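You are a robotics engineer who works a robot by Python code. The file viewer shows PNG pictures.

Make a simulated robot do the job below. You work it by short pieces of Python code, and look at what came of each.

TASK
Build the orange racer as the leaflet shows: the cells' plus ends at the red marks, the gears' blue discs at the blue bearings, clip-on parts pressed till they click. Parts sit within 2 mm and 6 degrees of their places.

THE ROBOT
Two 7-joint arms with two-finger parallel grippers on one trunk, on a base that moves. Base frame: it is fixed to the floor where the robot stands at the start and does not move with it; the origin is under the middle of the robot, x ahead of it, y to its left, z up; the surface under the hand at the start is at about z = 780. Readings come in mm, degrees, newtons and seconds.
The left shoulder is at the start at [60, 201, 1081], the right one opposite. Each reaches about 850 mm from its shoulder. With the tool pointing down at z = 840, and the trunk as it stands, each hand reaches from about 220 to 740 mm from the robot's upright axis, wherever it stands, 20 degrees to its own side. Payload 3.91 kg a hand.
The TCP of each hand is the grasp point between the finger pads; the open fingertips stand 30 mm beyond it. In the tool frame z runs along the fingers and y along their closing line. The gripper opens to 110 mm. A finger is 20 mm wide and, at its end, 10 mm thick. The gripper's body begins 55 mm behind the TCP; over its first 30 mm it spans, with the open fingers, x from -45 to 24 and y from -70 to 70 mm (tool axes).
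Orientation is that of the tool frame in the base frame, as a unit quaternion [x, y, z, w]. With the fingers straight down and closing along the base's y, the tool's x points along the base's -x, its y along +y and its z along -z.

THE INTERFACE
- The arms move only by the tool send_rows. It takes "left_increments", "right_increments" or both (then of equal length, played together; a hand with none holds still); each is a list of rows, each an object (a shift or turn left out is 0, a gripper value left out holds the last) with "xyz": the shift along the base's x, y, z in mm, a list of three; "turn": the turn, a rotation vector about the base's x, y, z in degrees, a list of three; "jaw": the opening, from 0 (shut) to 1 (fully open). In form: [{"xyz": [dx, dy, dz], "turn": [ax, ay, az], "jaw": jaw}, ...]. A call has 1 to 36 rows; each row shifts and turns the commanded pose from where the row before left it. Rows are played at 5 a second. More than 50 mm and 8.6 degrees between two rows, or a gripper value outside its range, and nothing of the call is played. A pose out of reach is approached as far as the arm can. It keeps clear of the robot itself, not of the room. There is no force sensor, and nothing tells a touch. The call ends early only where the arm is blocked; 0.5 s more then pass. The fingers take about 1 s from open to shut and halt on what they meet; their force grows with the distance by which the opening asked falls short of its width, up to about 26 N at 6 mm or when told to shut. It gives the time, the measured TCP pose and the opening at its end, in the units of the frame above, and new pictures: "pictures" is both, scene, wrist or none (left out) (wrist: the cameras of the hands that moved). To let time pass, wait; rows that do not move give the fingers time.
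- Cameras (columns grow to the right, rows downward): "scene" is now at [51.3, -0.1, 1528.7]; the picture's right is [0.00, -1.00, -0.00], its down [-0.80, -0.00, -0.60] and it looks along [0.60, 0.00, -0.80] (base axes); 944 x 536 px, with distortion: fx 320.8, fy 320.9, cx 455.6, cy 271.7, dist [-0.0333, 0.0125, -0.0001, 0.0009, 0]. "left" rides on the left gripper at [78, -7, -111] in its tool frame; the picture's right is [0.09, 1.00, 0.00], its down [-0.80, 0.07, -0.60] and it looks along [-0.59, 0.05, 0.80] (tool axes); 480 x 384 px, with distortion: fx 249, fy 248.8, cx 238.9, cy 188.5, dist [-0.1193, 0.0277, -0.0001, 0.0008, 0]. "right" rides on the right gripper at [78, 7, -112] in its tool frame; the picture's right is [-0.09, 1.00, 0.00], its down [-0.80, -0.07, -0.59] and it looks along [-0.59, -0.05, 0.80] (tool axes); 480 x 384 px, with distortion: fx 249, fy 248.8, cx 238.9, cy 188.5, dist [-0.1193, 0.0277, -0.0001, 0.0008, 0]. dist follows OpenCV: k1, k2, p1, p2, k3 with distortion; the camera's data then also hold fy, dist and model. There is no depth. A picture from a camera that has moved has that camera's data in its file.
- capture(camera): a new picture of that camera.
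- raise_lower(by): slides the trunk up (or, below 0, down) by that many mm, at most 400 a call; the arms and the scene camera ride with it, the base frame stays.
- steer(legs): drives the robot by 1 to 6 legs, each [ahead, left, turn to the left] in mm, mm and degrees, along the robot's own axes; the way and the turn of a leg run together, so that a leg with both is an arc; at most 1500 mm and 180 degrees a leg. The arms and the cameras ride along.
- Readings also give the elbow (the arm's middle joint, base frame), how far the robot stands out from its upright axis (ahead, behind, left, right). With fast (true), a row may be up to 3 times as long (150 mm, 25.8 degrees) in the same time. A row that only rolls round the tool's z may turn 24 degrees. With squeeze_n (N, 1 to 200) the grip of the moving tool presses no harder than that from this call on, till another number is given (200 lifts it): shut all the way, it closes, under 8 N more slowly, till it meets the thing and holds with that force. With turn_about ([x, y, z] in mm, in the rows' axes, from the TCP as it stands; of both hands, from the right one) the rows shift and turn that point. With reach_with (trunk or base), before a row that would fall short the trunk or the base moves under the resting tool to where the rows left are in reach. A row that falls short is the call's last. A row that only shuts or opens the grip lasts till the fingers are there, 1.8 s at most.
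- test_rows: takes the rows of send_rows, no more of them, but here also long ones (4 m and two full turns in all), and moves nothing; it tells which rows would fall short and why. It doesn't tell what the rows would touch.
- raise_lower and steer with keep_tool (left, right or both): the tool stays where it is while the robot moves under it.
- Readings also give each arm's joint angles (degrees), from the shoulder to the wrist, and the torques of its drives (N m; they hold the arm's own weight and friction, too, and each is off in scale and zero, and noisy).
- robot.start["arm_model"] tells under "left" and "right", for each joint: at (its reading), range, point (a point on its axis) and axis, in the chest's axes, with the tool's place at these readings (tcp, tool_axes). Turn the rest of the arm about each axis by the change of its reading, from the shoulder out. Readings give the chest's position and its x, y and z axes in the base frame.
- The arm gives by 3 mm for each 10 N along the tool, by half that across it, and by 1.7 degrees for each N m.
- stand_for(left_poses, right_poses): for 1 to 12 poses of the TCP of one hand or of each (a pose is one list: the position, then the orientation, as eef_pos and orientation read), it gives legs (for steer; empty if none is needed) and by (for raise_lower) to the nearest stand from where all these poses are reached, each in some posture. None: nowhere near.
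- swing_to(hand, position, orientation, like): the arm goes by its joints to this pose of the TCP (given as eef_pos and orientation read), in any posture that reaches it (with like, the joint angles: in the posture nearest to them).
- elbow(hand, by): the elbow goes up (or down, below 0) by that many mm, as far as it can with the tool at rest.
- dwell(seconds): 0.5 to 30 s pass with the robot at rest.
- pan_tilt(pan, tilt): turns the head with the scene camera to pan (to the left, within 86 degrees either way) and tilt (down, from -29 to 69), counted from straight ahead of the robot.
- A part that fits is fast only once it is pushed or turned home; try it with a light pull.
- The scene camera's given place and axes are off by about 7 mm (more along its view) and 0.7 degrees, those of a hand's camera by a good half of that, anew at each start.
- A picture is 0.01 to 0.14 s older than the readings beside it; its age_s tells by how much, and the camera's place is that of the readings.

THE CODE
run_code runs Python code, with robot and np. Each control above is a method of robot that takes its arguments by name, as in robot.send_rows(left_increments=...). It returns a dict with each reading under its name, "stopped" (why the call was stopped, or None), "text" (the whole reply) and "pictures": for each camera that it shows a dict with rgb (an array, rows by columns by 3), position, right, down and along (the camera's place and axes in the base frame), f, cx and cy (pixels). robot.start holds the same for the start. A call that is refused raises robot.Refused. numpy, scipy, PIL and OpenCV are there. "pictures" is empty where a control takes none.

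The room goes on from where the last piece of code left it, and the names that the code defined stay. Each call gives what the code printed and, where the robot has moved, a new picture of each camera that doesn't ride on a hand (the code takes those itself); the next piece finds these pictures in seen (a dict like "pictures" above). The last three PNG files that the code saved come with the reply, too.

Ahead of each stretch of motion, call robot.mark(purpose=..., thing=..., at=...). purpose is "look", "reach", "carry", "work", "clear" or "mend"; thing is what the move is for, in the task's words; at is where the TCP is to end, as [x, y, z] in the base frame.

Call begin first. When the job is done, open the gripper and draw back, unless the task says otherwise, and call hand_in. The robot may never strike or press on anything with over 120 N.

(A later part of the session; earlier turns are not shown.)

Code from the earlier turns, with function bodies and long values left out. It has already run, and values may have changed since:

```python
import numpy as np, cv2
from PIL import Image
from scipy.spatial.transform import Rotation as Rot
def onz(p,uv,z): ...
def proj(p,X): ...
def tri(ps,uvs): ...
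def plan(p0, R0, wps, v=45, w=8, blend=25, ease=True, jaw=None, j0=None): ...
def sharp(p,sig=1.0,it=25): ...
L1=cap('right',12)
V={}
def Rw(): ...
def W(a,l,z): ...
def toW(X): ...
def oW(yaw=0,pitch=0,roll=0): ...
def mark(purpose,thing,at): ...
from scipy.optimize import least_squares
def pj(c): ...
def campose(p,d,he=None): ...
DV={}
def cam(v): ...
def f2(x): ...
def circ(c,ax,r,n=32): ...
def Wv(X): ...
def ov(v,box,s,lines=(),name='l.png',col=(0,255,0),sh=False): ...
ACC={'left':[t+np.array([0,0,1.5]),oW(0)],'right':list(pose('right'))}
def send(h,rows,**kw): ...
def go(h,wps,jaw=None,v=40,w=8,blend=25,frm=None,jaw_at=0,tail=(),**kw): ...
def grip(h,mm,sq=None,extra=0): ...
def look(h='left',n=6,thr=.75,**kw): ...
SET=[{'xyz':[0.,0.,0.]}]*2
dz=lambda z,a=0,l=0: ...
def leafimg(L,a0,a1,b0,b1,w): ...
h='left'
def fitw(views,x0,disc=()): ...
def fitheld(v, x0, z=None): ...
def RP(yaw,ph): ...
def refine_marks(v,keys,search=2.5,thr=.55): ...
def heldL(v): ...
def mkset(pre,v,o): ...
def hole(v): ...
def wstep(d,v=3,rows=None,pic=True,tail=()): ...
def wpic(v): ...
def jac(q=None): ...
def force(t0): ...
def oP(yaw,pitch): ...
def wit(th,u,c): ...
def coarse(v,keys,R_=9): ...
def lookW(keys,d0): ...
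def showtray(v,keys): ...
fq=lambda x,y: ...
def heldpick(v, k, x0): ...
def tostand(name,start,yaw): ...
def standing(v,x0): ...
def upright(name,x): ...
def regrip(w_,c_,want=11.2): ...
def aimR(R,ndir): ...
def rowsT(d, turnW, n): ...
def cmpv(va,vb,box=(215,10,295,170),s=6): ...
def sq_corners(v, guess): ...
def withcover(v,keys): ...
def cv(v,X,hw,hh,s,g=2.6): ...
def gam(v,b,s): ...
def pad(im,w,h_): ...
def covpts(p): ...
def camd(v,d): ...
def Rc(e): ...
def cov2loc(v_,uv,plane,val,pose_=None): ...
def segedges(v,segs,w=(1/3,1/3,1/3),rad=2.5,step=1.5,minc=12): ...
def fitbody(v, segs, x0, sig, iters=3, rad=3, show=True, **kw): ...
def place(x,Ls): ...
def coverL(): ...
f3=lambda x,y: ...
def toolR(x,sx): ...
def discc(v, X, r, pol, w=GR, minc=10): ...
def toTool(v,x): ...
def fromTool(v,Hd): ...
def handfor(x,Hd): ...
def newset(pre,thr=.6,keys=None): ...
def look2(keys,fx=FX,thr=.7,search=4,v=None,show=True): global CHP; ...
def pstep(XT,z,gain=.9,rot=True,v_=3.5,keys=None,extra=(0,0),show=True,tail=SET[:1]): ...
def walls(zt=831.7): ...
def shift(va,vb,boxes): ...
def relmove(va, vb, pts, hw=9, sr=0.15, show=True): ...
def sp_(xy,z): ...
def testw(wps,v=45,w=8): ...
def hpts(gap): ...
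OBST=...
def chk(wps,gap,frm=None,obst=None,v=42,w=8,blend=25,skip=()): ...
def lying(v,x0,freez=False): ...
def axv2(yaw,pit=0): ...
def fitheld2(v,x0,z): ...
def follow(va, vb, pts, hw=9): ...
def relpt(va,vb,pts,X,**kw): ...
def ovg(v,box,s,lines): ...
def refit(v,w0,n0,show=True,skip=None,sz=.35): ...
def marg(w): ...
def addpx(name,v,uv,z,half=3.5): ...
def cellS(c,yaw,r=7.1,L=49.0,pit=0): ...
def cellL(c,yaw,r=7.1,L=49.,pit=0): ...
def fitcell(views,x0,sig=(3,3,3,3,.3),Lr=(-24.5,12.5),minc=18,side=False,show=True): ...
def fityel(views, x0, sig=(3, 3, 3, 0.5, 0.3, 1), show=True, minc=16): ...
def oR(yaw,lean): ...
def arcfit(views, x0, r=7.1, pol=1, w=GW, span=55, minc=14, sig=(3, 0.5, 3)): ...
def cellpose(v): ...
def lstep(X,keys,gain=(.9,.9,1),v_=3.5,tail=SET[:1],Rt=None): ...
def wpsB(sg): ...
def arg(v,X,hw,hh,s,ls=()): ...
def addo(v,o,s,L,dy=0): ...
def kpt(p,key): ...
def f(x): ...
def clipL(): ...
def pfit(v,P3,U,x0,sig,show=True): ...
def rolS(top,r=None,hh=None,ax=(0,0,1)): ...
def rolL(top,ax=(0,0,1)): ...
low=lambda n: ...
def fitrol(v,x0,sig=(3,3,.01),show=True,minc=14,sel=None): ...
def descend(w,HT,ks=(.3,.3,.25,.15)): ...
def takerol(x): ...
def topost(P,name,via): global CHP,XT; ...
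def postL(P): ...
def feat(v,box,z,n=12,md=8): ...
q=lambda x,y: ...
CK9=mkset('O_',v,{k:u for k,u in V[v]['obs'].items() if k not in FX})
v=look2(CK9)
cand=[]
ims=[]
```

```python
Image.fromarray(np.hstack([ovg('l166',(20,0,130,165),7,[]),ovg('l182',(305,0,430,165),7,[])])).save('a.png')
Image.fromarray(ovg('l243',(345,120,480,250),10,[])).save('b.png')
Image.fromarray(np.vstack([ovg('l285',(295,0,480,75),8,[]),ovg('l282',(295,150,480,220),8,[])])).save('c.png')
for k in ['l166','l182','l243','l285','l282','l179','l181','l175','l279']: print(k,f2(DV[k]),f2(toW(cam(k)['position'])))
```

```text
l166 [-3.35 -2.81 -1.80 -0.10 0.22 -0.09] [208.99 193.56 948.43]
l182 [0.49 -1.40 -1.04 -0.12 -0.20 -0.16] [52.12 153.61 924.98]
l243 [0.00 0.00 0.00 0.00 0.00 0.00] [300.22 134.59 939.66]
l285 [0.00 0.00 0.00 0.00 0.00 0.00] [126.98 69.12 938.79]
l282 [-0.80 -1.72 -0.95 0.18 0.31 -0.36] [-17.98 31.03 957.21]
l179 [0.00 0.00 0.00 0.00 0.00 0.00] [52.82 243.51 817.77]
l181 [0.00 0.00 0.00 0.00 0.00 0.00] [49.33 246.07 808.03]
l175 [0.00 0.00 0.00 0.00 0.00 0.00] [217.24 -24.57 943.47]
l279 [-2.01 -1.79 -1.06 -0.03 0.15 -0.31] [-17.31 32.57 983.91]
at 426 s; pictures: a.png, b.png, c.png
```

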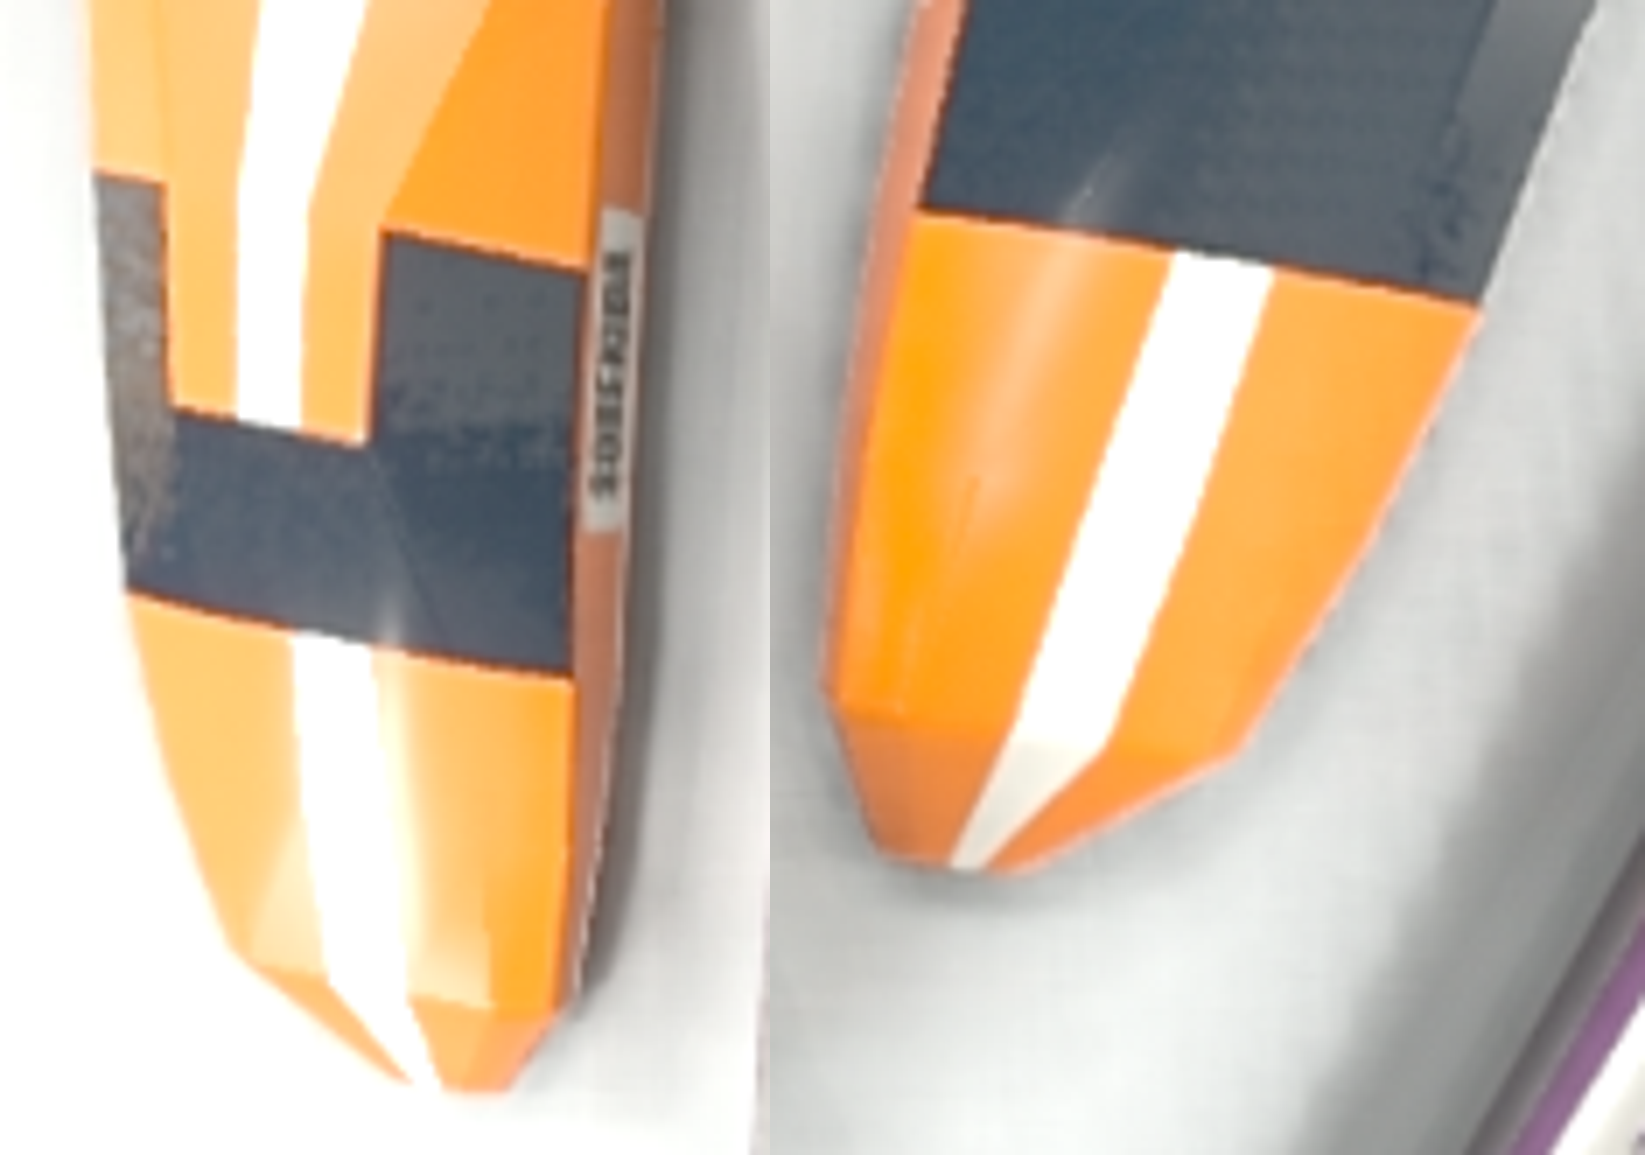

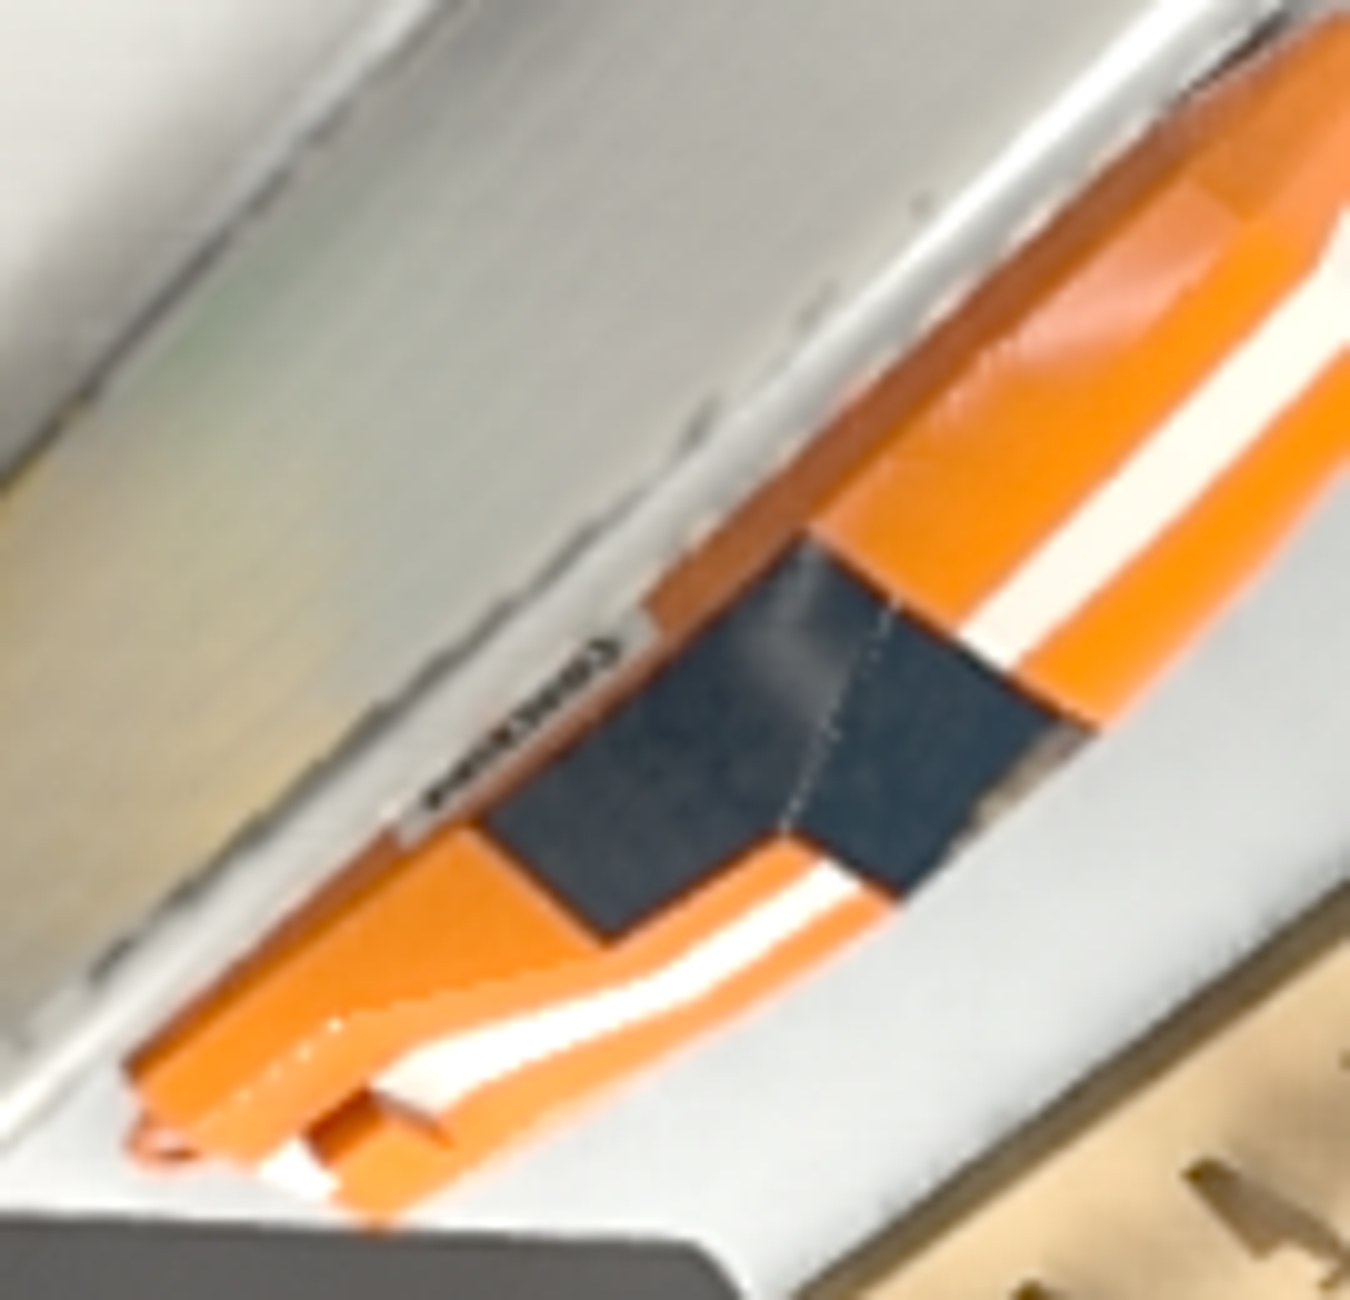

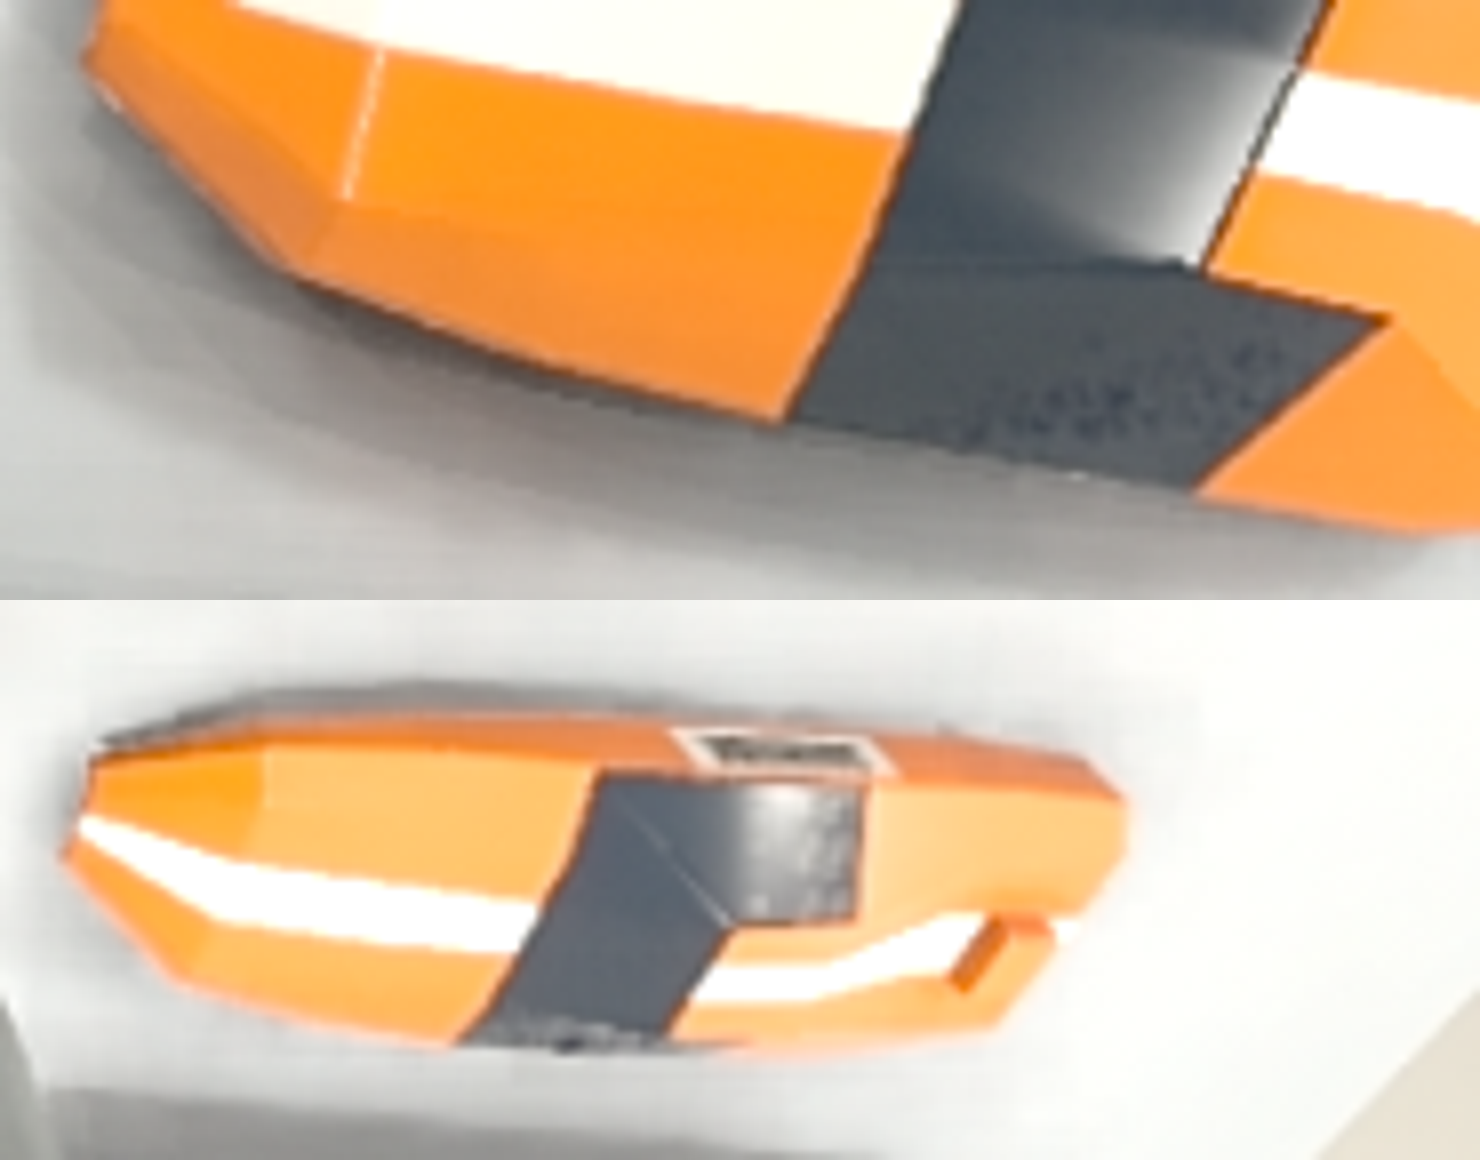

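```python
def cv_(d,org,s,ox=0,oy=0,flip=None):
    o={}
    for k,(x,y) in d.items():
        x-=ox;y-=oy
        if flip: x=flip[0]-1-x;y=flip[1]-1-y
        o[k]=np.array([(x+.5)/s-.5+org[0],(y+.5)/s-.5+org[1]])
    return o
BO={}
BO['l166']=cv_(dict(W1M=(570,676),W1P=(126,592),S1M=(372,644),S1P=(292,631),W3M=(366,445),W3P=(172,404),S3M=(301,430),S3P=(238,416),W4M=(383,226),W4P=(165,181),W5M=(587,272),W5P=(93,171),N1M=(560,1012),NSM=(408,997),NSP=(330,981),N2M=(491,1006),D1M=(583,529),D2M=(625,532),D3M=(604,208),D4M=(642,214),S0M=(440,1088),N0M=(510,1091)),(20,0),7)
BO['l182']=cv_(dict(W1P=(918,211),W1M=(1483,307),S1P=(1171,250),S1M=(1275,267),N1P=(835,700),NSP=(1012,735),NSM=(1110,748),N1M=(1243,752),N0P=(880,852),S0P=(947,867),S0M=(985,871),N0M=(1035,872)),(305,0),7,770)
BO['l243']=cv_(dict(W1M=(806,526),W1P=(1104,733),S1M=(958,632),S1P=(1012,668),W3M=(786,835),W3P=(903,907),S3M=(826,860),S3P=(864,884),W4M=(607,946),W5M=(474,820),T1M=(128,1085),N1M=(1190,173),N2M=(1247,219),D1M=(664,631),D3M=(404,846),B1M=(385,1108),B1P=(447,1148),EYC=(152,1138)),(345,120),10)
BO['l285']=cv_(dict(W1M=(782,424),S1M=(911,132),W3M=(1205,272),S3M=(1258,170),S3P=(1303,69),W4M=(1393,318),W5M=(1194,490),N1M=(300,280),N2M=(345,200),NSM=(381,46),N0M=(85,62)),(295,0),8)
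BO['l282']=cv_(dict(W1P=(597,770),W5P=(868,783),W4P=(860,921),W3P=(730,927),W3M=(667,1035),S3P=(715,963),S3M=(692,1000),S1P=(538,906),S1M=(517,952),N1P=(265,745),NSP=(233,862),NSM=(213,917),N0P=(90,765),N0M=(62,853),T1P=(1128,800),T0P=(1086,760),D1P=(695,765),D2P=(670,729),D3P=(897,777),D4P=(870,735),B1P=(1012,933),B1M=(965,992)),(295,150),8,0,600)
BO['l179']=cv_(dict(W5P=(470,428),W4P=(265,244),W3P=(438,172),W4M=(238,150),W1P=(732,281),D3P=(411,496),D4P=(418,628),D1P=(660,340),D2P=(660,435),N1P=(834,245),NbP=(832,290)),(300,0),5,flip=(900,1000))
BO['l181']=cv_(dict(W5P=(1352,177),W1P=(1677,73),D3P=(1275,240),D4P=(1282,404),D1P=(1590,124),D2P=(1590,232),N1P=(1811,72),NbP=(1811,125)),(300,40),6,840,flip=(1080,840))
BM0=dict(W1=(-20,20,12),S1=(-20,3,16),W3=(-3,8,24),S3=(-3,3,24),W4=(12,8,24),W5=(12,22,10),N1=(-55,16,8),NS=(-55,3,12),N2=(-55,10,12),N0=(-68,6,4),S0=(-68,1.5,5),D1=(-8,22,9),D2=(-8,22,3),D3=(16,22,9),D4=(16,22,3),T1=(55,20,9),T0=(55,20,2),B1=(40,6,20),EY=(62,0,3),Nb=(-55,16,2))
def bundle(BO,BM0,x0,sv={'l282':.25}):
    names=list(BM0); views=list(BO)
    def unpack(x): return x[:4],x[4:4+3*len(names)].reshape(-1,3),x[4+3*len(names):].reshape(-1,6)
    def pts(M,ks): return np.array([M[names.index(k[:2])]*[1,{'P':1,'M':-1,'C':0}[k[2]],1] for k in ks])
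    def f(x,full=False):
        ps,M,D=unpack(x); R_=Rot.from_euler('ZX',[ps[2],ps[3]],degrees=True); r=[];out={}
        for v,d in zip(views,D):
            X=Wv(R_.apply(pts(M,BO[v]))+[ps[0],ps[1],778]); t,Rc_=campose(V[v],DV[v]+d)
            e=pj(Rc_.inv().apply(X-t))-np.array(list(BO[v].values())); out[v]=e; r.append(e.ravel()/.3)
            s=sv.get(v,1); r.append(d/np.r_[[1.5*s]*3,[.25]*3])
        r.append((M-np.array(list(BM0.values()))).ravel()/15); r.append([(M[names.index('W1'),0]+20)*10,ps[3]/1.])
        return out if full else np.concatenate(r)
    s=least_squares(f,np.r_[x0,np.array(list(BM0.values()),float).ravel(),np.zeros(6*len(views))],loss='soft_l1',f_scale=1.5)
    ps,M,D=unpack(s.x); out=f(s.x,True)
    print('pose',f2(ps))
    for n_,m in zip(names,M): print(n_,f2(m))
    for v,d in zip(views,D): print(v,f2(d),'rms',round(float(np.sqrt((out[v]**2).mean())),2),[k for k,e in zip(BO[v],out[v]) if np.linalg.norm(e)>.8])
    return ps,dict(zip(names,M)),dict(zip(views,D))
ps,BM,BD=bundle(BO,BM0,[115,168,90,0])
```

```text
pose [113.05 169.91 89.86 0.14]
W1 [-20.00 20.77 15.55]
S1 [-19.95 3.61 17.95]
W3 [-1.79 7.99 24.93]
S3 [-1.66 2.58 24.95]
W4 [14.06 8.48 22.81]
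W5 [13.24 20.75 13.96]
N1 [-54.19 17.27 12.13]
NS [-54.19 3.99 15.68]
N2 [-53.60 12.44 15.12]
N0 [-69.09 6.92 3.32]
S0 [-68.70 1.59 6.15]
D1 [-7.56 21.17 13.80]
D2 [-7.96 21.38 7.11]
D3 [18.33 20.96 12.03]
D4 [18.13 21.29 4.95]
T1 [52.37 18.28 8.42]
T0 [52.14 17.95 0.26]
B1 [39.14 4.68 17.56]
EY [62.33 -0.00 -1.00]
Nb [-55.48 16.98 7.08]
l166 [1.36 -0.33 0.83 -0.16 -0.27 0.08] rms 0.28 []
l182 [-1.07 -1.18 -0.48 0.11 0.03 -0.04] rms 0.23 []
l243 [-0.27 -2.69 -0.43 0.10 -0.04 0.27] rms 0.27 ['N1M']
l285 [-1.30 -2.26 -1.81 0.04 -0.17 -0.06] rms 0.29 []
l282 [0.21 0.27 0.19 -0.10 -0.19 -0.13] rms 0.31 ['NSP', 'N0M']
l179 [-0.74 1.24 -0.56 0.15 0.93 0.09] rms 9.75 ['W3P', 'W4M']
l181 [-1.42 -0.28 -1.30 -0.05 0.05 0.10] rms 0.17 []
at 426 s; pictures: none, as the robot has not moved
```

```python
del BO['l179']['W3P'],BO['l179']['W4M']
ps,BM,BD=bundle(BO,BM0,[113,170,90,0])
Rb=Rot.from_euler('ZX',ps[2:],degrees=True); Ob=np.array([ps[0],ps[1],778])
def onplaneB(v,uv,y):
    D0=DV[v].copy(); DV[v]=D0+BD[v]; c=cam(v); p=toW(c['position']); Q=toW(onz(c,[uv],770)[0]); DV[v]=D0
    p=Rb.inv().apply(p-Ob);Q=Rb.inv().apply(Q-Ob); t=(y-p[1])/(Q[1]-p[1]); return p+t*(Q-p)
for k,u in cv_(dict(a=(842,682),b=(1000,612),c=(1200,505),d=(1400,392),e=(1600,265)),(300,40),6,840,flip=(1080,840)).items(): print('181 bottom',f2(onplaneB('l181',u,21.2)))
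for k,u in cv_(dict(a=(5,975),b=(170,862),c=(450,630),d=(650,455)),(300,0),5,flip=(900,1000)).items(): print('179 bottom',f2(onplaneB('l179',u,21.2)))
```

```text
pose [112.87 170.09 89.95 0.30]
W1 [-20.00 20.78 15.56]
S1 [-19.96 3.62 17.98]
W3 [-1.84 8.10 24.97]
S3 [-1.66 2.58 24.99]
W4 [14.11 8.71 22.84]
W5 [13.25 20.78 14.05]
N1 [-54.22 17.28 12.14]
NS [-54.21 3.98 15.68]
N2 [-53.63 12.43 15.12]
N0 [-69.11 6.92 3.32]
S0 [-68.72 1.59 6.15]
D1 [-7.54 21.14 13.84]
D2 [-7.94 21.30 7.19]
D3 [18.34 20.98 12.17]
D4 [18.14 21.25 5.17]
T1 [52.52 18.17 8.38]
T0 [52.18 17.90 0.33]
B1 [39.18 4.68 17.64]
EY [62.44 -0.00 -1.00]
Nb [-56.36 16.64 6.95]
l166 [1.57 -0.06 0.67 -0.03 -0.15 0.16] rms 0.26 []
l182 [-1.04 -1.07 -0.42 0.11 0.06 0.02] rms 0.24 []
l243 [-0.11 -2.38 -0.36 0.15 -0.01 0.35] rms 0.27 ['N1M']
l285 [-1.33 -2.16 -1.76 0.08 -0.18 -0.07] rms 0.28 []
l282 [0.20 0.30 0.22 -0.05 -0.19 -0.06] rms 0.3 []
l179 [-0.97 0.69 -1.06 -0.11 0.35 -0.08] rms 0.19 []
l181 [-1.42 -0.69 -1.37 -0.02 -0.01 0.02] rms 0.19 []
181 bottom [37.43 21.20 2.49]
181 bottom [32.01 21.20 2.20]
181 bottom [22.80 21.20 2.46]
181 bottom [9.82 21.20 3.14]
181 bottom [-9.53 21.20 5.02]
179 bottom [39.37 21.20 3.06]
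179 bottom [33.09 21.20 2.64]
179 bottom [15.46 21.20 3.82]
179 bottom [-6.59 21.20 5.96]
at 426 s; pictures: none, as the robot has not moved
```

```python
for nm,u1,u2 in [('R rear',(312,90),(681,121)),('L rear',(580,107),(930,156)),('R front',(305,27),(683,60)),('L front',(584,45),(947,101)),('mid R',(392,110),(773,147)),('mid L',(486,114),(860,158))]:
    X,e=tri([cam('l279'),cam('l288')],[q(*u1),q(*u2)]); print(nm,f2(toW(X)),e)
ims=[]
for k in ['l166','l285','l282']:
    ims.append(ov(k,(0,0,480,240),3,[(np.array([[150,l,817] for l in np.arange(60,230,10)],float),(255,0,0)),(np.array([[157,l,817] for l in np.arange(60,230,10)],float),(0,255,0))],None))
Image.fromarray(np.vstack(ims)).save('a.png')
```

```text
R rear [6.65 -29.20 834.49] [array([-0. , -0.1]), array([-0. ,  0.1])]
L rear [6.79 29.36 833.23] [array([-0. , -0.6]), array([-0.1,  0.5])]
R front [-5.17 -30.24 830.88] [array([-0., -0.]), array([-0.,  0.])]
L front [-5.12 29.34 832.58] [array([-0. , -0.2]), array([-0. ,  0.2])]
mid R [8.79 -9.75 841.20] [array([-0. , -0.1]), array([-0. ,  0.1])]
mid L [8.57 9.98 840.58] [array([-0. , -0.2]), array([-0. ,  0.2])]
at 426 s; pictures: none, as the robot has not moved
```

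View /tmp/a.png

```text
The path /tmp/a.png does not exist. Please provide a valid path.
```

```python
Image.fromarray(np.vstack([im[::1] for im in ims])).resize((1152,1728)).save('rim.png')
```

```text
at 426 s; pictures: rim.png
```

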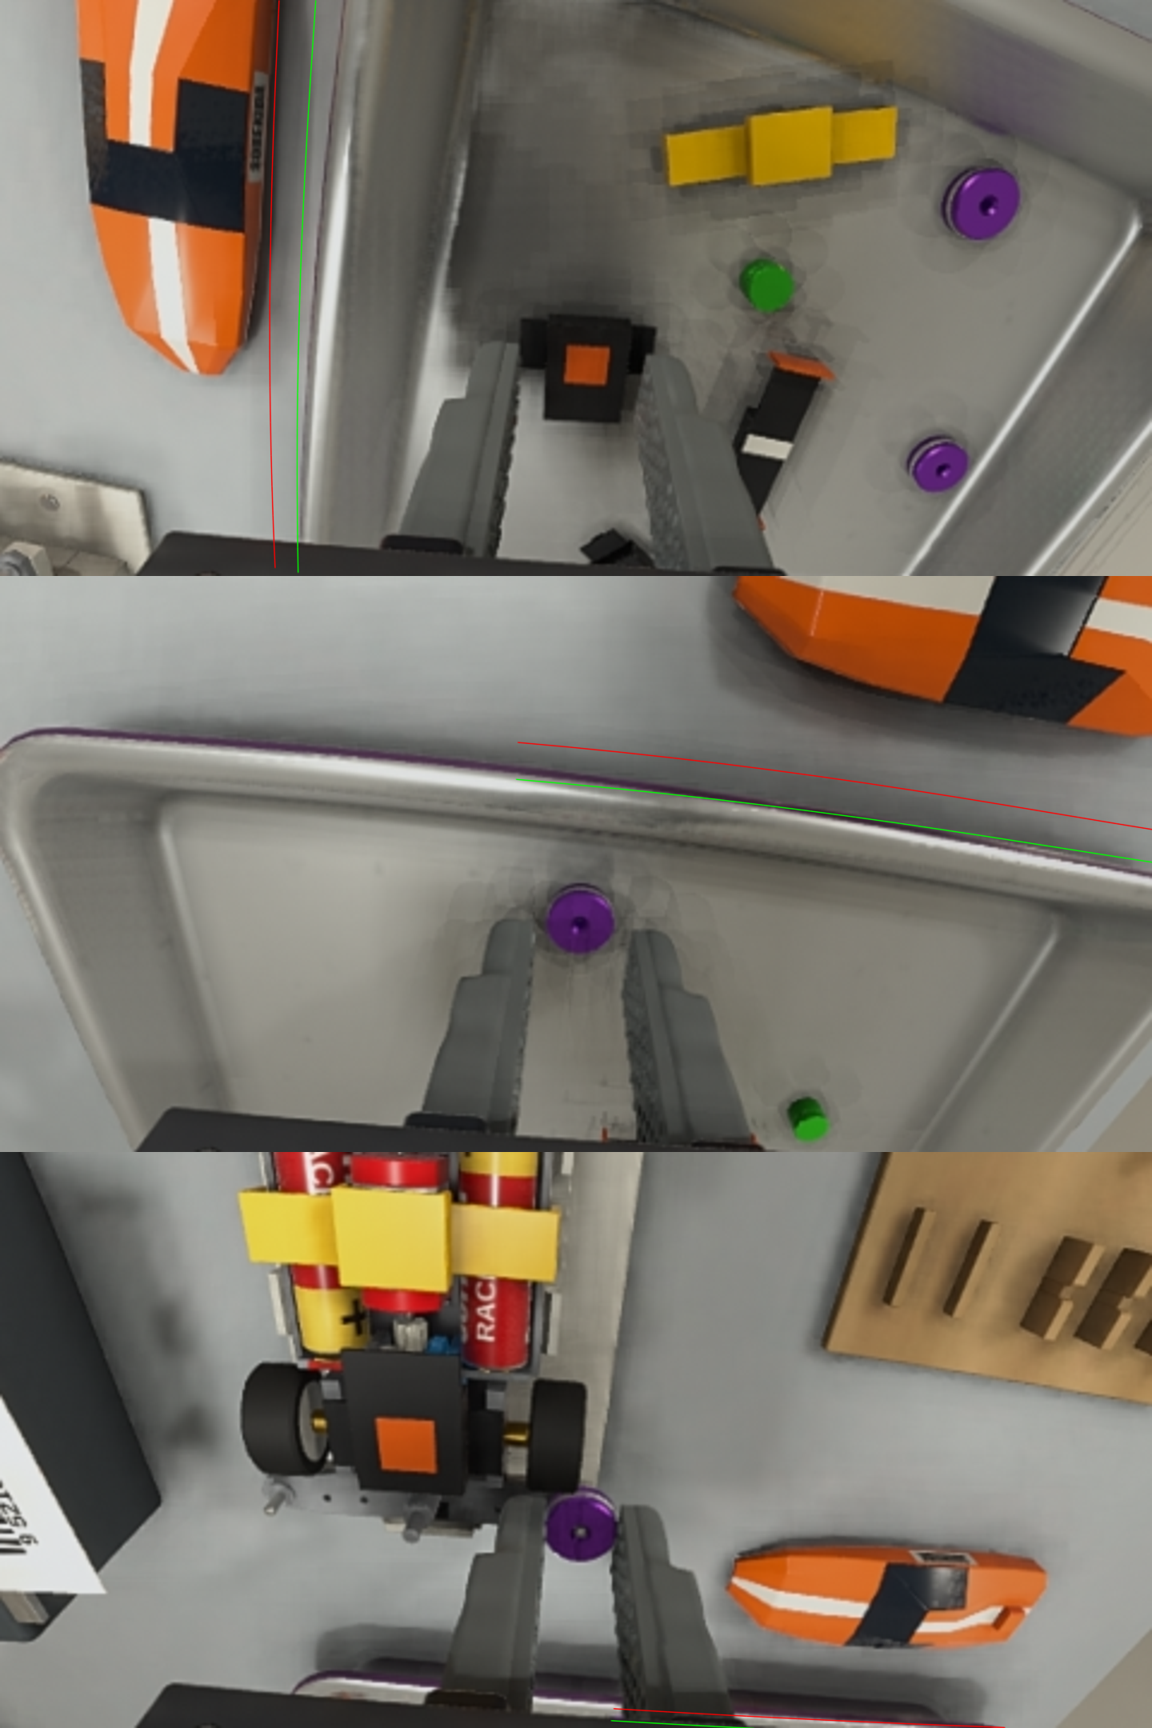

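```python
PT=4.4
Rt=Rot.from_euler('y',-PT,degrees=True)   # table frame of the body -> mounted frame
BMm={k:Rt.apply(m)+[-.7,0,-4.3] for k,m in BM.items()}
print({k:f2(m) for k,m in BMm.items()})
RB0=Rb*Rt.inv(); OB0=Ob-RB0.apply([-.7,0,-4.3]); print(f2(OB0),RB0.as_euler('ZYX',degrees=True))
Rg=oP(-90,PT); print(f2(Rw().inv().apply(Rg.apply([0,0,1]))), f2(RB0.apply([0,0,1])))
HB=np.array([0,0,32.8])
G=W(*OB0)-Rg.apply(HB); print(f2(toW(G)))
p0,R0=ACC[h]; e_=Rw().apply([2,2.5,1])
OBST['rimN']=(156.5,166,-60,238,808,818); del OBST['cells']
wps=[(p0+[0,0,42],R0),(W(90,70,900),oW(-45)),(G-e_+Rw().apply([-2,0,62]),Rg),(G-e_+Rw().apply([-1,0,22]),Rg)]
print(chk(wps,50,v=40,blend=20))
print(robot.test_rows(left_increments=plan(p0,R0,wps+[(G,Rg)],v=40,w=8,blend=20))['text'])
print(robot.test_rows(left_increments=plan(p0,R0,wps[:3]+[(W(60,90,910),oW(-135)),(W(0,0,900),oW(-180)),(W(0,0,865),oW(-180))],v=48,w=8.4,blend=20)[:36])['text'])
```

```text
{'W1': '[-21.84 20.78 9.68]', 'S1': '[-21.98 3.62 12.09]', 'W3': '[-4.45 8.10 20.46]', 'S3': '[-4.27 2.58 20.49]', 'W4': '[11.62 8.71 19.56]', 'W5': '[11.43 20.78 10.73]', 'N1': '[-55.69 17.28 3.65]', 'NS': '[-55.95 3.98 7.18]', 'N2': '[-55.34 12.43 6.66]', 'N0': '[-69.86 6.92 -6.29]', 'S0': '[-69.69 1.59 -3.44]', 'D1': '[-9.28 21.14 8.92]', 'D2': '[-9.16 21.30 2.26]', 'D3': '[16.65 20.98 9.24]', 'D4': '[16.98 21.25 2.25]', 'T1': '[51.03 18.17 8.08]', 'T0': '[51.30 17.90 0.03]', 'B1': '[37.01 4.68 16.29]', 'EY': '[61.63 -0.00 -0.51]', 'Nb': '[-57.43 16.64 -1.69]'}
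[112.90 171.12 782.23] [90.   4.4  0.3]
[0.00 -0.08 -1.00] [0.01 0.08 1.00]
[112.90 173.64 814.94]
{'disp': (23.1, 'f2'), 'lip': (14.6, 'f2'), 'label': (-0.5, 'f'), 'bumpR': (-6.6, 'f'), 'mid': (0.8, 'f'), 'wheelsR': (3.8, 'f'), 'rimN': (11.6, 'f'), 'rolRR': (14.0, 'f'), 'body': (0.8, 'f')}
every row is in reach
every row is in reach
at 426 s; pictures: scene
```

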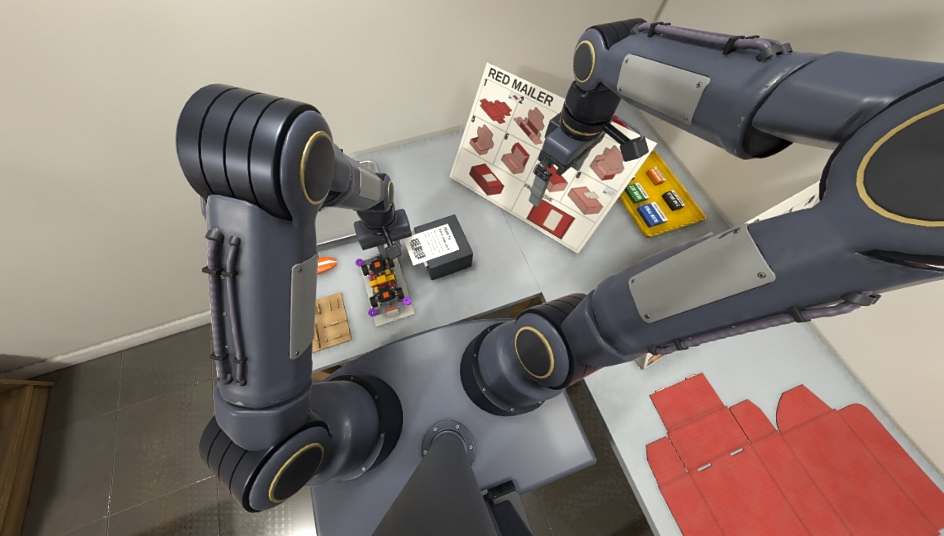

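```python
rows=plan(p0,R0,wps,v=40,w=8,blend=20); P=toW(p0+np.cumsum([r['xyz'] for r in rows],0)); ja=int(np.argmax((P[:,1]>0)&(P[:,2]>885))); print(ja,np.round(P).tolist())
mark('reach','orange body',G)
go(h,wps,jaw=50,jaw_at=ja,v=40,blend=20,tail=SET)
v=look(h,quiet=True,only=())
def bodyL(M):
    s=lambda k,g:M[k]*[1,g,1]; L=[]
    L.append(np.array([s('W1',1),s('S1',1),s('S1',-1),s('W1',-1),s('W5',-1),s('W4',-1),s('W3',-1),s('W3',1),s('W4',1),s('W5',1),s('W1',1)]))
    L.append(np.array([s('S1',1),s('NS',1),s('S0',1),s('S0',-1),s('NS',-1),s('S1',-1)]))
    for g in (1,-1):
        L.append(np.array([s('W1',g),s('N1',g),s('N0',g)])); L.append(np.array([s('W5',g),s('T1',g),s('T0',g)]))
    L.append(np.array([s('B1',1),s('B1',-1)])); L.append(circ(M['EY'],(0,0,1),2.5))
    return L
def bodyW(x,M=None): return [Rc(x[3:]).apply(L)+x[:3] for L in bodyL(M or BMm)]
xb=np.r_[OB0,RB0.as_euler('ZYX',degrees=True)]
ov(v,(120,0,360,240),5,bodyW(xb),'a.png');
```

```text
3 [[68.0, -41.0, 871.0], [69.0, -34.0, 894.0], [73.0, -15.0, 896.0], [77.0, 4.0, 897.0], [81.0, 23.0, 898.0], [84.0, 42.0, 899.0], [88.0, 61.0, 900.0], [92.0, 79.0, 898.0], [95.0, 96.0, 894.0], [98.0, 113.0, 890.0], [101.0, 130.0, 886.0], [104.0, 147.0, 882.0], [107.0, 164.0, 878.0], [109.0, 171.0, 855.0], [110.0, 171.0, 836.0]]
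left W [110.9 174.  838.3] ypr [-89.8   0.    4.5] err [1.  2.9 2.4] gap 49.5 q [0.2, 44.0, -7.4, 106.1, -20.6, 30.0, -76.7] tq [-5.09, -10.46, 0.89, -3.06, -0.01, -0.23, 0.1] t 429.0
at 429 s; pictures: scene, a.png
```

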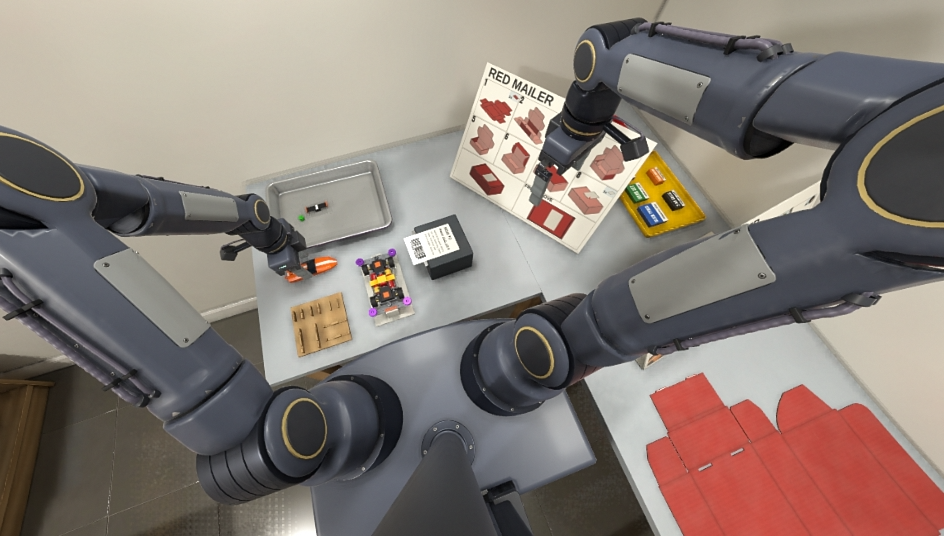

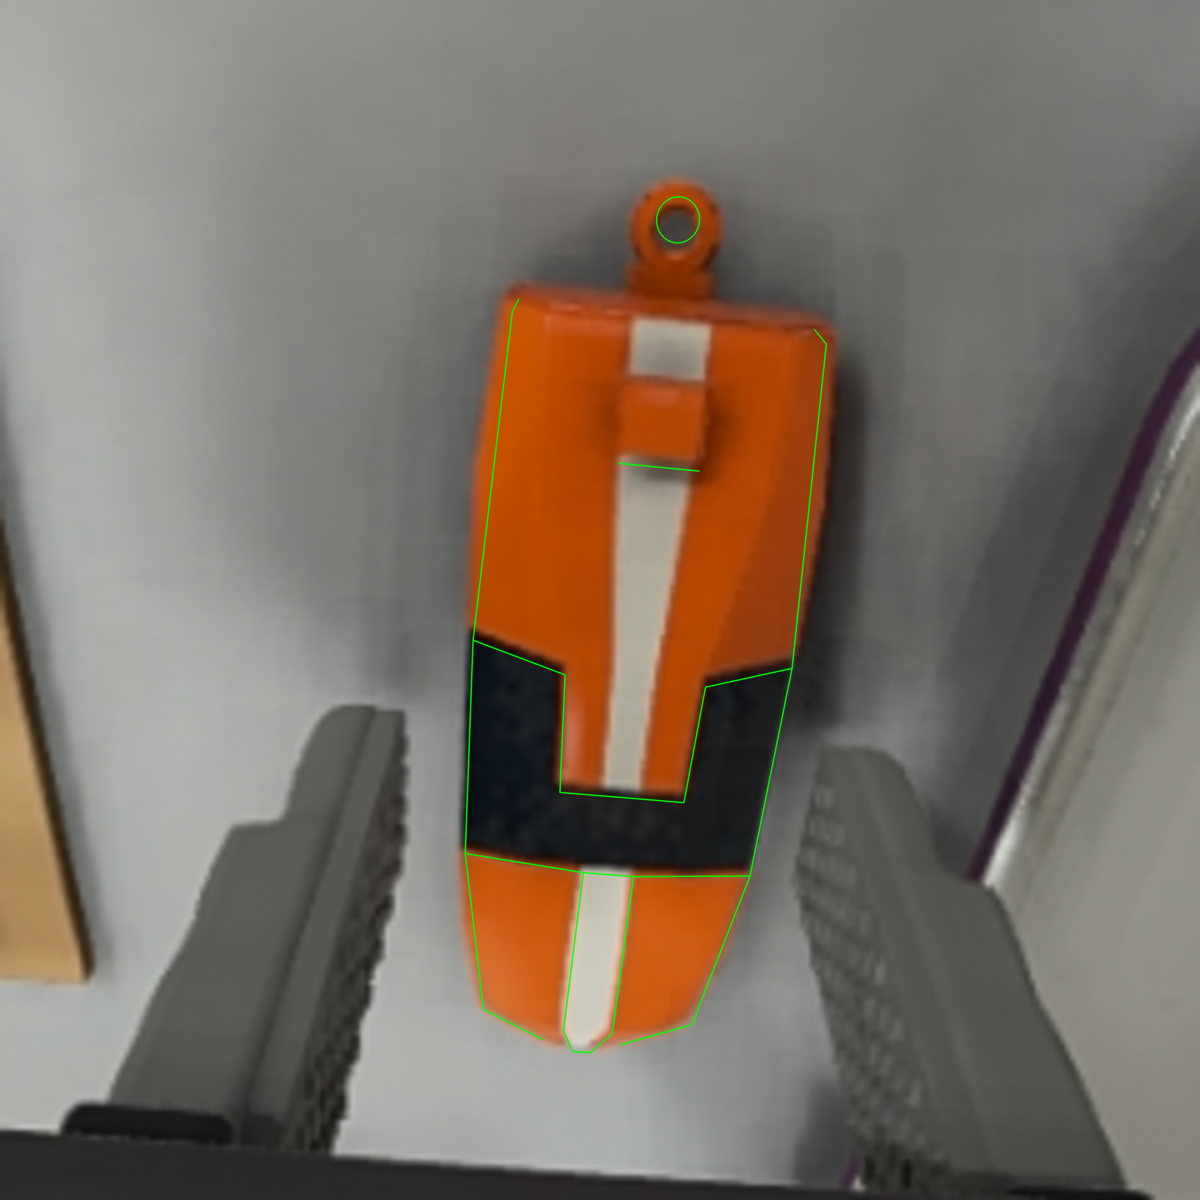

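```python
print(v)
Image.fromarray(ovg(v,(205,28,295,110),14,[])).save('a.png'); Image.fromarray(ov(v,(200,115,290,215),12,[],None)).save('b.png')
```

```text
l295
at 429 s; pictures: a.png, b.png
```

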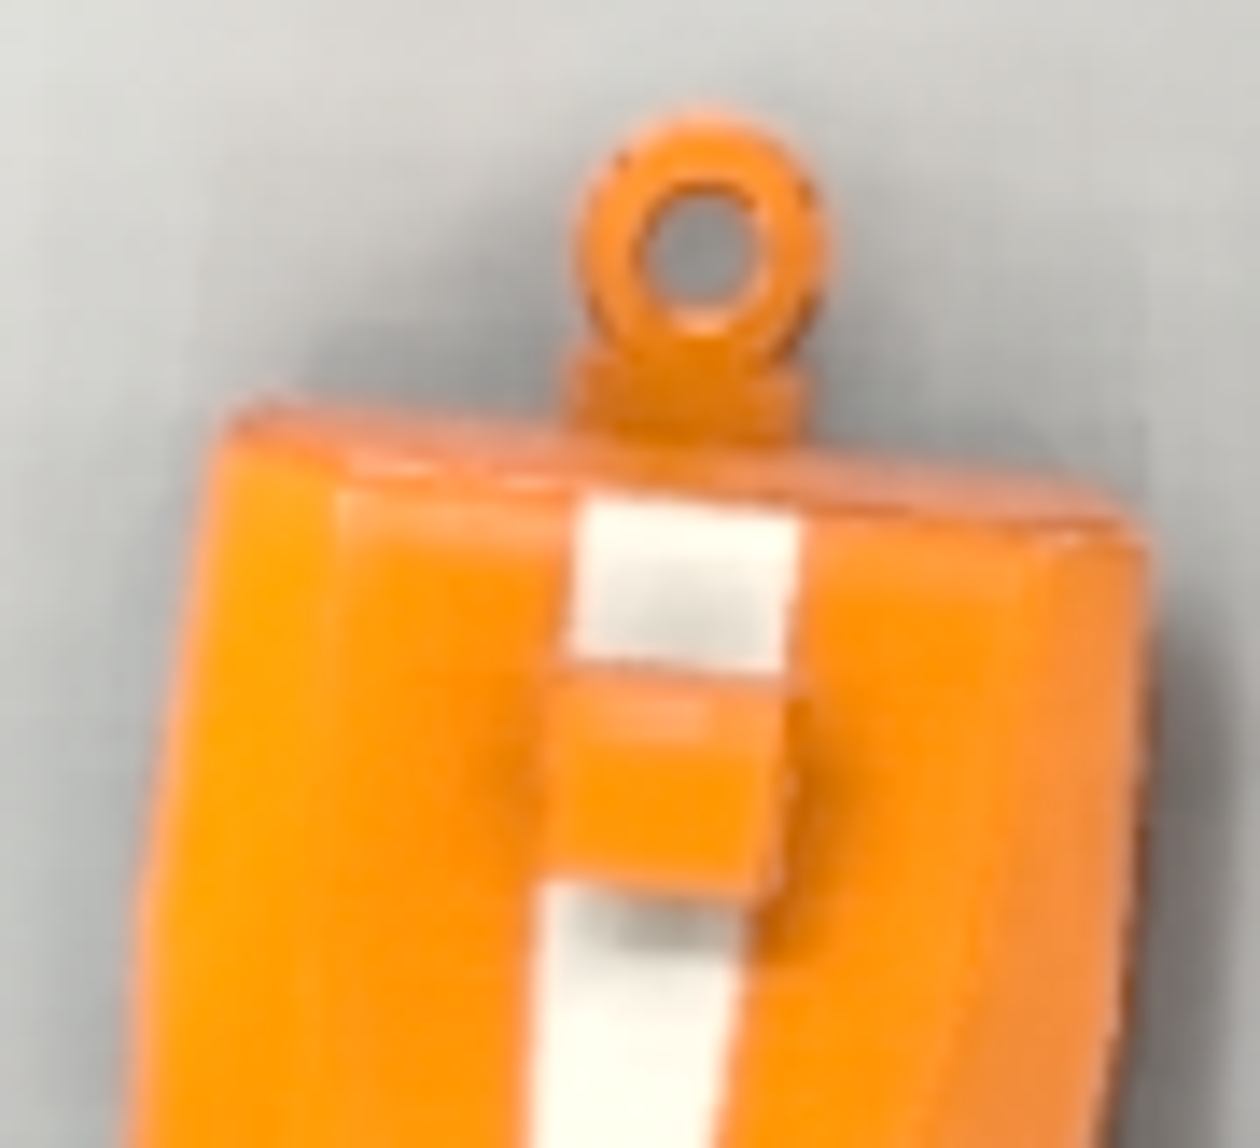

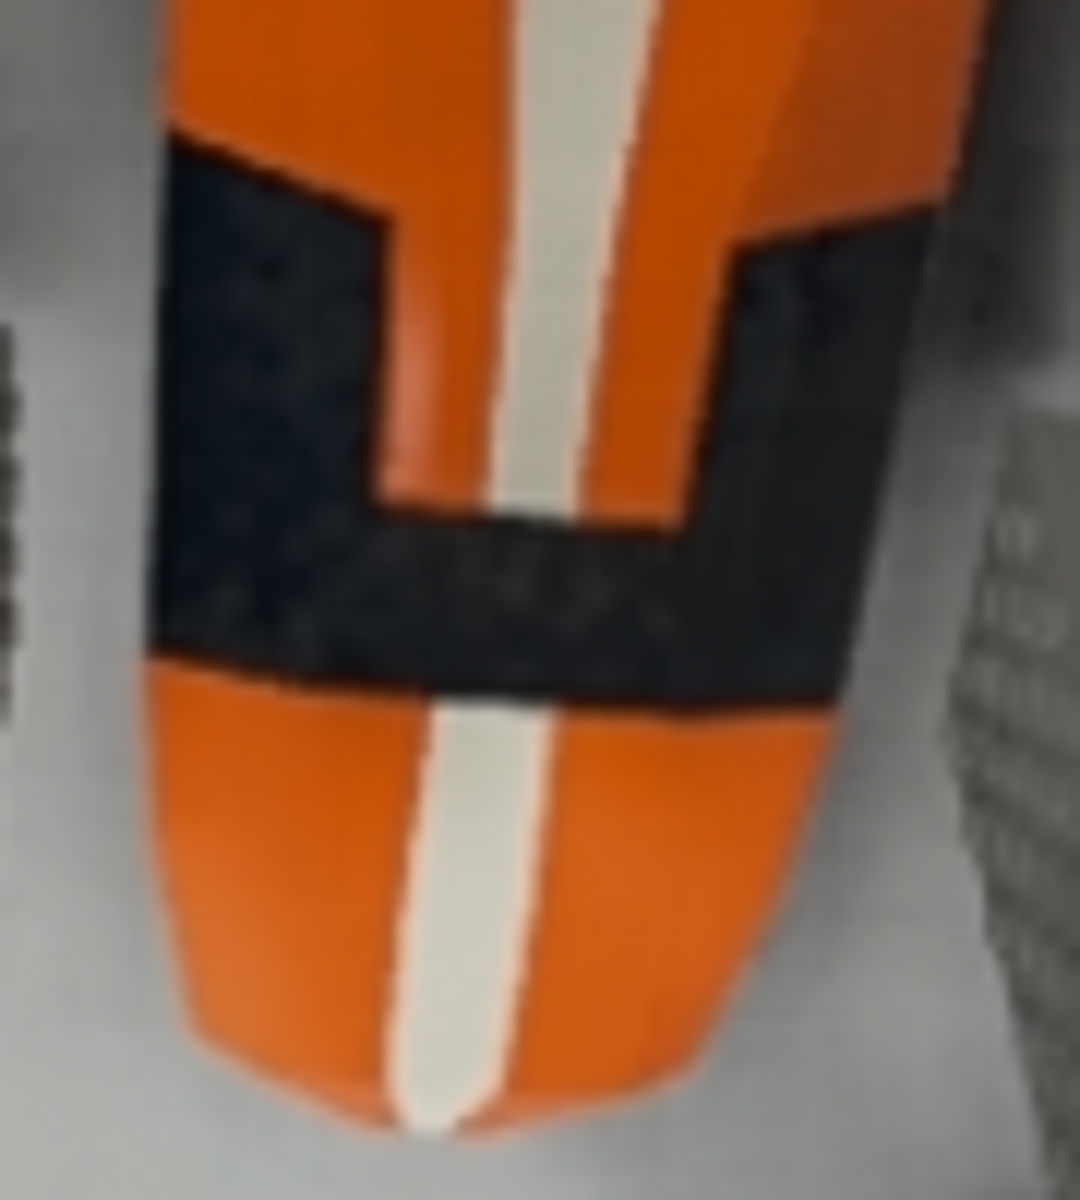

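```python
BO['l295']={**cv_(dict(EYC=(703,250),T1P=(222,428),T1M=(1148,540),STP=(581,495),STM=(803,516),B1P=(535,876),B1M=(772,899)),(205,28),14),
 **cv_(dict(W5P=(168,123),W4P=(392,213),W3P=(375,503),W3M=(683,529),W4M=(730,243),W5M=(945,197),W1M=(838,711),W1P=(146,657),S3P=(490,514),S3M=(578,521),S1P=(432,701),S1M=(556,706),N1P=(193,1035),N1M=(700,1072),NSP=(388,1085),NSM=(502,1088)),(200,115),12)}
BO['l243'].update(cv_(dict(STM=(258,1168),STP=(322,1200)),(345,120),10))
BM0['ST']=(53,4,12)
ps,BM,BD=bundle(BO,BM0,[113,170,90,0])
Rb=Rot.from_euler('ZX',ps[2:],degrees=True); Ob=np.array([ps[0],ps[1],778])
ey=Rt.apply(BM['EY']); off=np.array([61.7-ey[0],0,-4.3])
BMm={k:Rt.apply(m)+off for k,m in BM.items()}; print({k:f2(m) for k,m in BMm.items()})
RB0=Rb*Rt.inv(); OB0=Ob-RB0.apply(off); xb=np.r_[OB0,RB0.as_euler('ZYX',degrees=True)]
DV['l295']=DV['l295']+BD['l295']
hd=toTool('l295',xb); print(f2(xb),f2(hd[0]),f2((Rot.from_euler('x',180,degrees=True)*hd[1]).as_euler('ZYX',degrees=True)))
```

```text
pose [112.93 170.28 89.94 0.30]
W1 [-20.00 20.76 15.62]
S1 [-19.93 3.62 18.00]
W3 [-1.80 8.13 25.06]
S3 [-1.67 2.55 25.15]
W4 [14.21 8.67 22.88]
W5 [13.38 20.78 14.06]
N1 [-54.21 17.29 12.20]
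NS [-54.20 3.95 15.63]
N2 [-53.63 12.44 15.15]
N0 [-69.11 6.91 3.30]
S0 [-68.71 1.60 6.15]
D1 [-7.48 21.13 13.86]
D2 [-7.87 21.30 7.21]
D3 [18.44 20.95 12.17]
D4 [18.25 21.24 5.16]
T1 [52.35 18.72 8.92]
T0 [52.31 17.92 0.45]
B1 [38.90 4.78 17.98]
EY [59.93 0.00 1.05]
Nb [-56.39 16.63 7.00]
ST [52.48 4.38 13.41]
l166 [1.74 0.10 0.96 0.01 -0.21 0.15] rms 0.27 []
l182 [-0.94 -0.86 -0.41 0.12 0.06 -0.01] rms 0.25 []
l243 [0.14 -2.09 -0.24 0.13 0.01 0.41] rms 0.5 ['N1M', 'EYC']
l285 [-1.27 -2.08 -1.62 0.11 -0.18 -0.08] rms 0.29 []
l282 [0.17 0.32 0.28 0.04 -0.18 -0.06] rms 0.31 []
l179 [-0.87 1.15 -0.95 -0.15 0.35 -0.10] rms 0.19 []
l181 [-1.32 -0.22 -1.27 -0.05 0.01 0.01] rms 0.19 []
l295 [-0.23 -2.03 -1.60 -0.04 -0.00 0.10] rms 0.23 []
{'W1': '[-19.11 20.76 9.74]', 'S1': '[-19.22 3.62 12.12]', 'W3': '[-1.69 8.13 20.55]', 'S3': '[-1.56 2.55 20.64]', 'W4': '[14.45 8.67 19.60]', 'W5': '[14.30 20.78 10.75]', 'N1': '[-52.96 17.29 3.70]', 'NS': '[-53.21 3.95 7.13]', 'N2': '[-52.61 12.44 6.69]', 'N0': '[-67.13 6.91 -6.32]', 'S0': '[-66.95 1.60 -3.44]', 'D1': '[-6.50 21.13 8.95]', 'D2': '[-6.37 21.30 2.28]', 'D3': '[19.48 20.95 9.25]', 'D4': '[19.83 21.24 2.25]', 'T1': '[53.54 18.72 8.61]', 'T0': '[54.15 17.92 0.16]', 'B1': '[39.43 4.78 16.62]', 'EY': '[61.70 0.00 1.35]', 'Nb': '[-54.73 16.63 -1.65]', 'ST': '[53.32 4.38 13.10]'}
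[112.95 168.59 782.44 89.96 4.40 0.30] [0.88 1.60 54.36] [-0.30 -0.15 0.35]
at 429 s; pictures: none, as the robot has not moved
```

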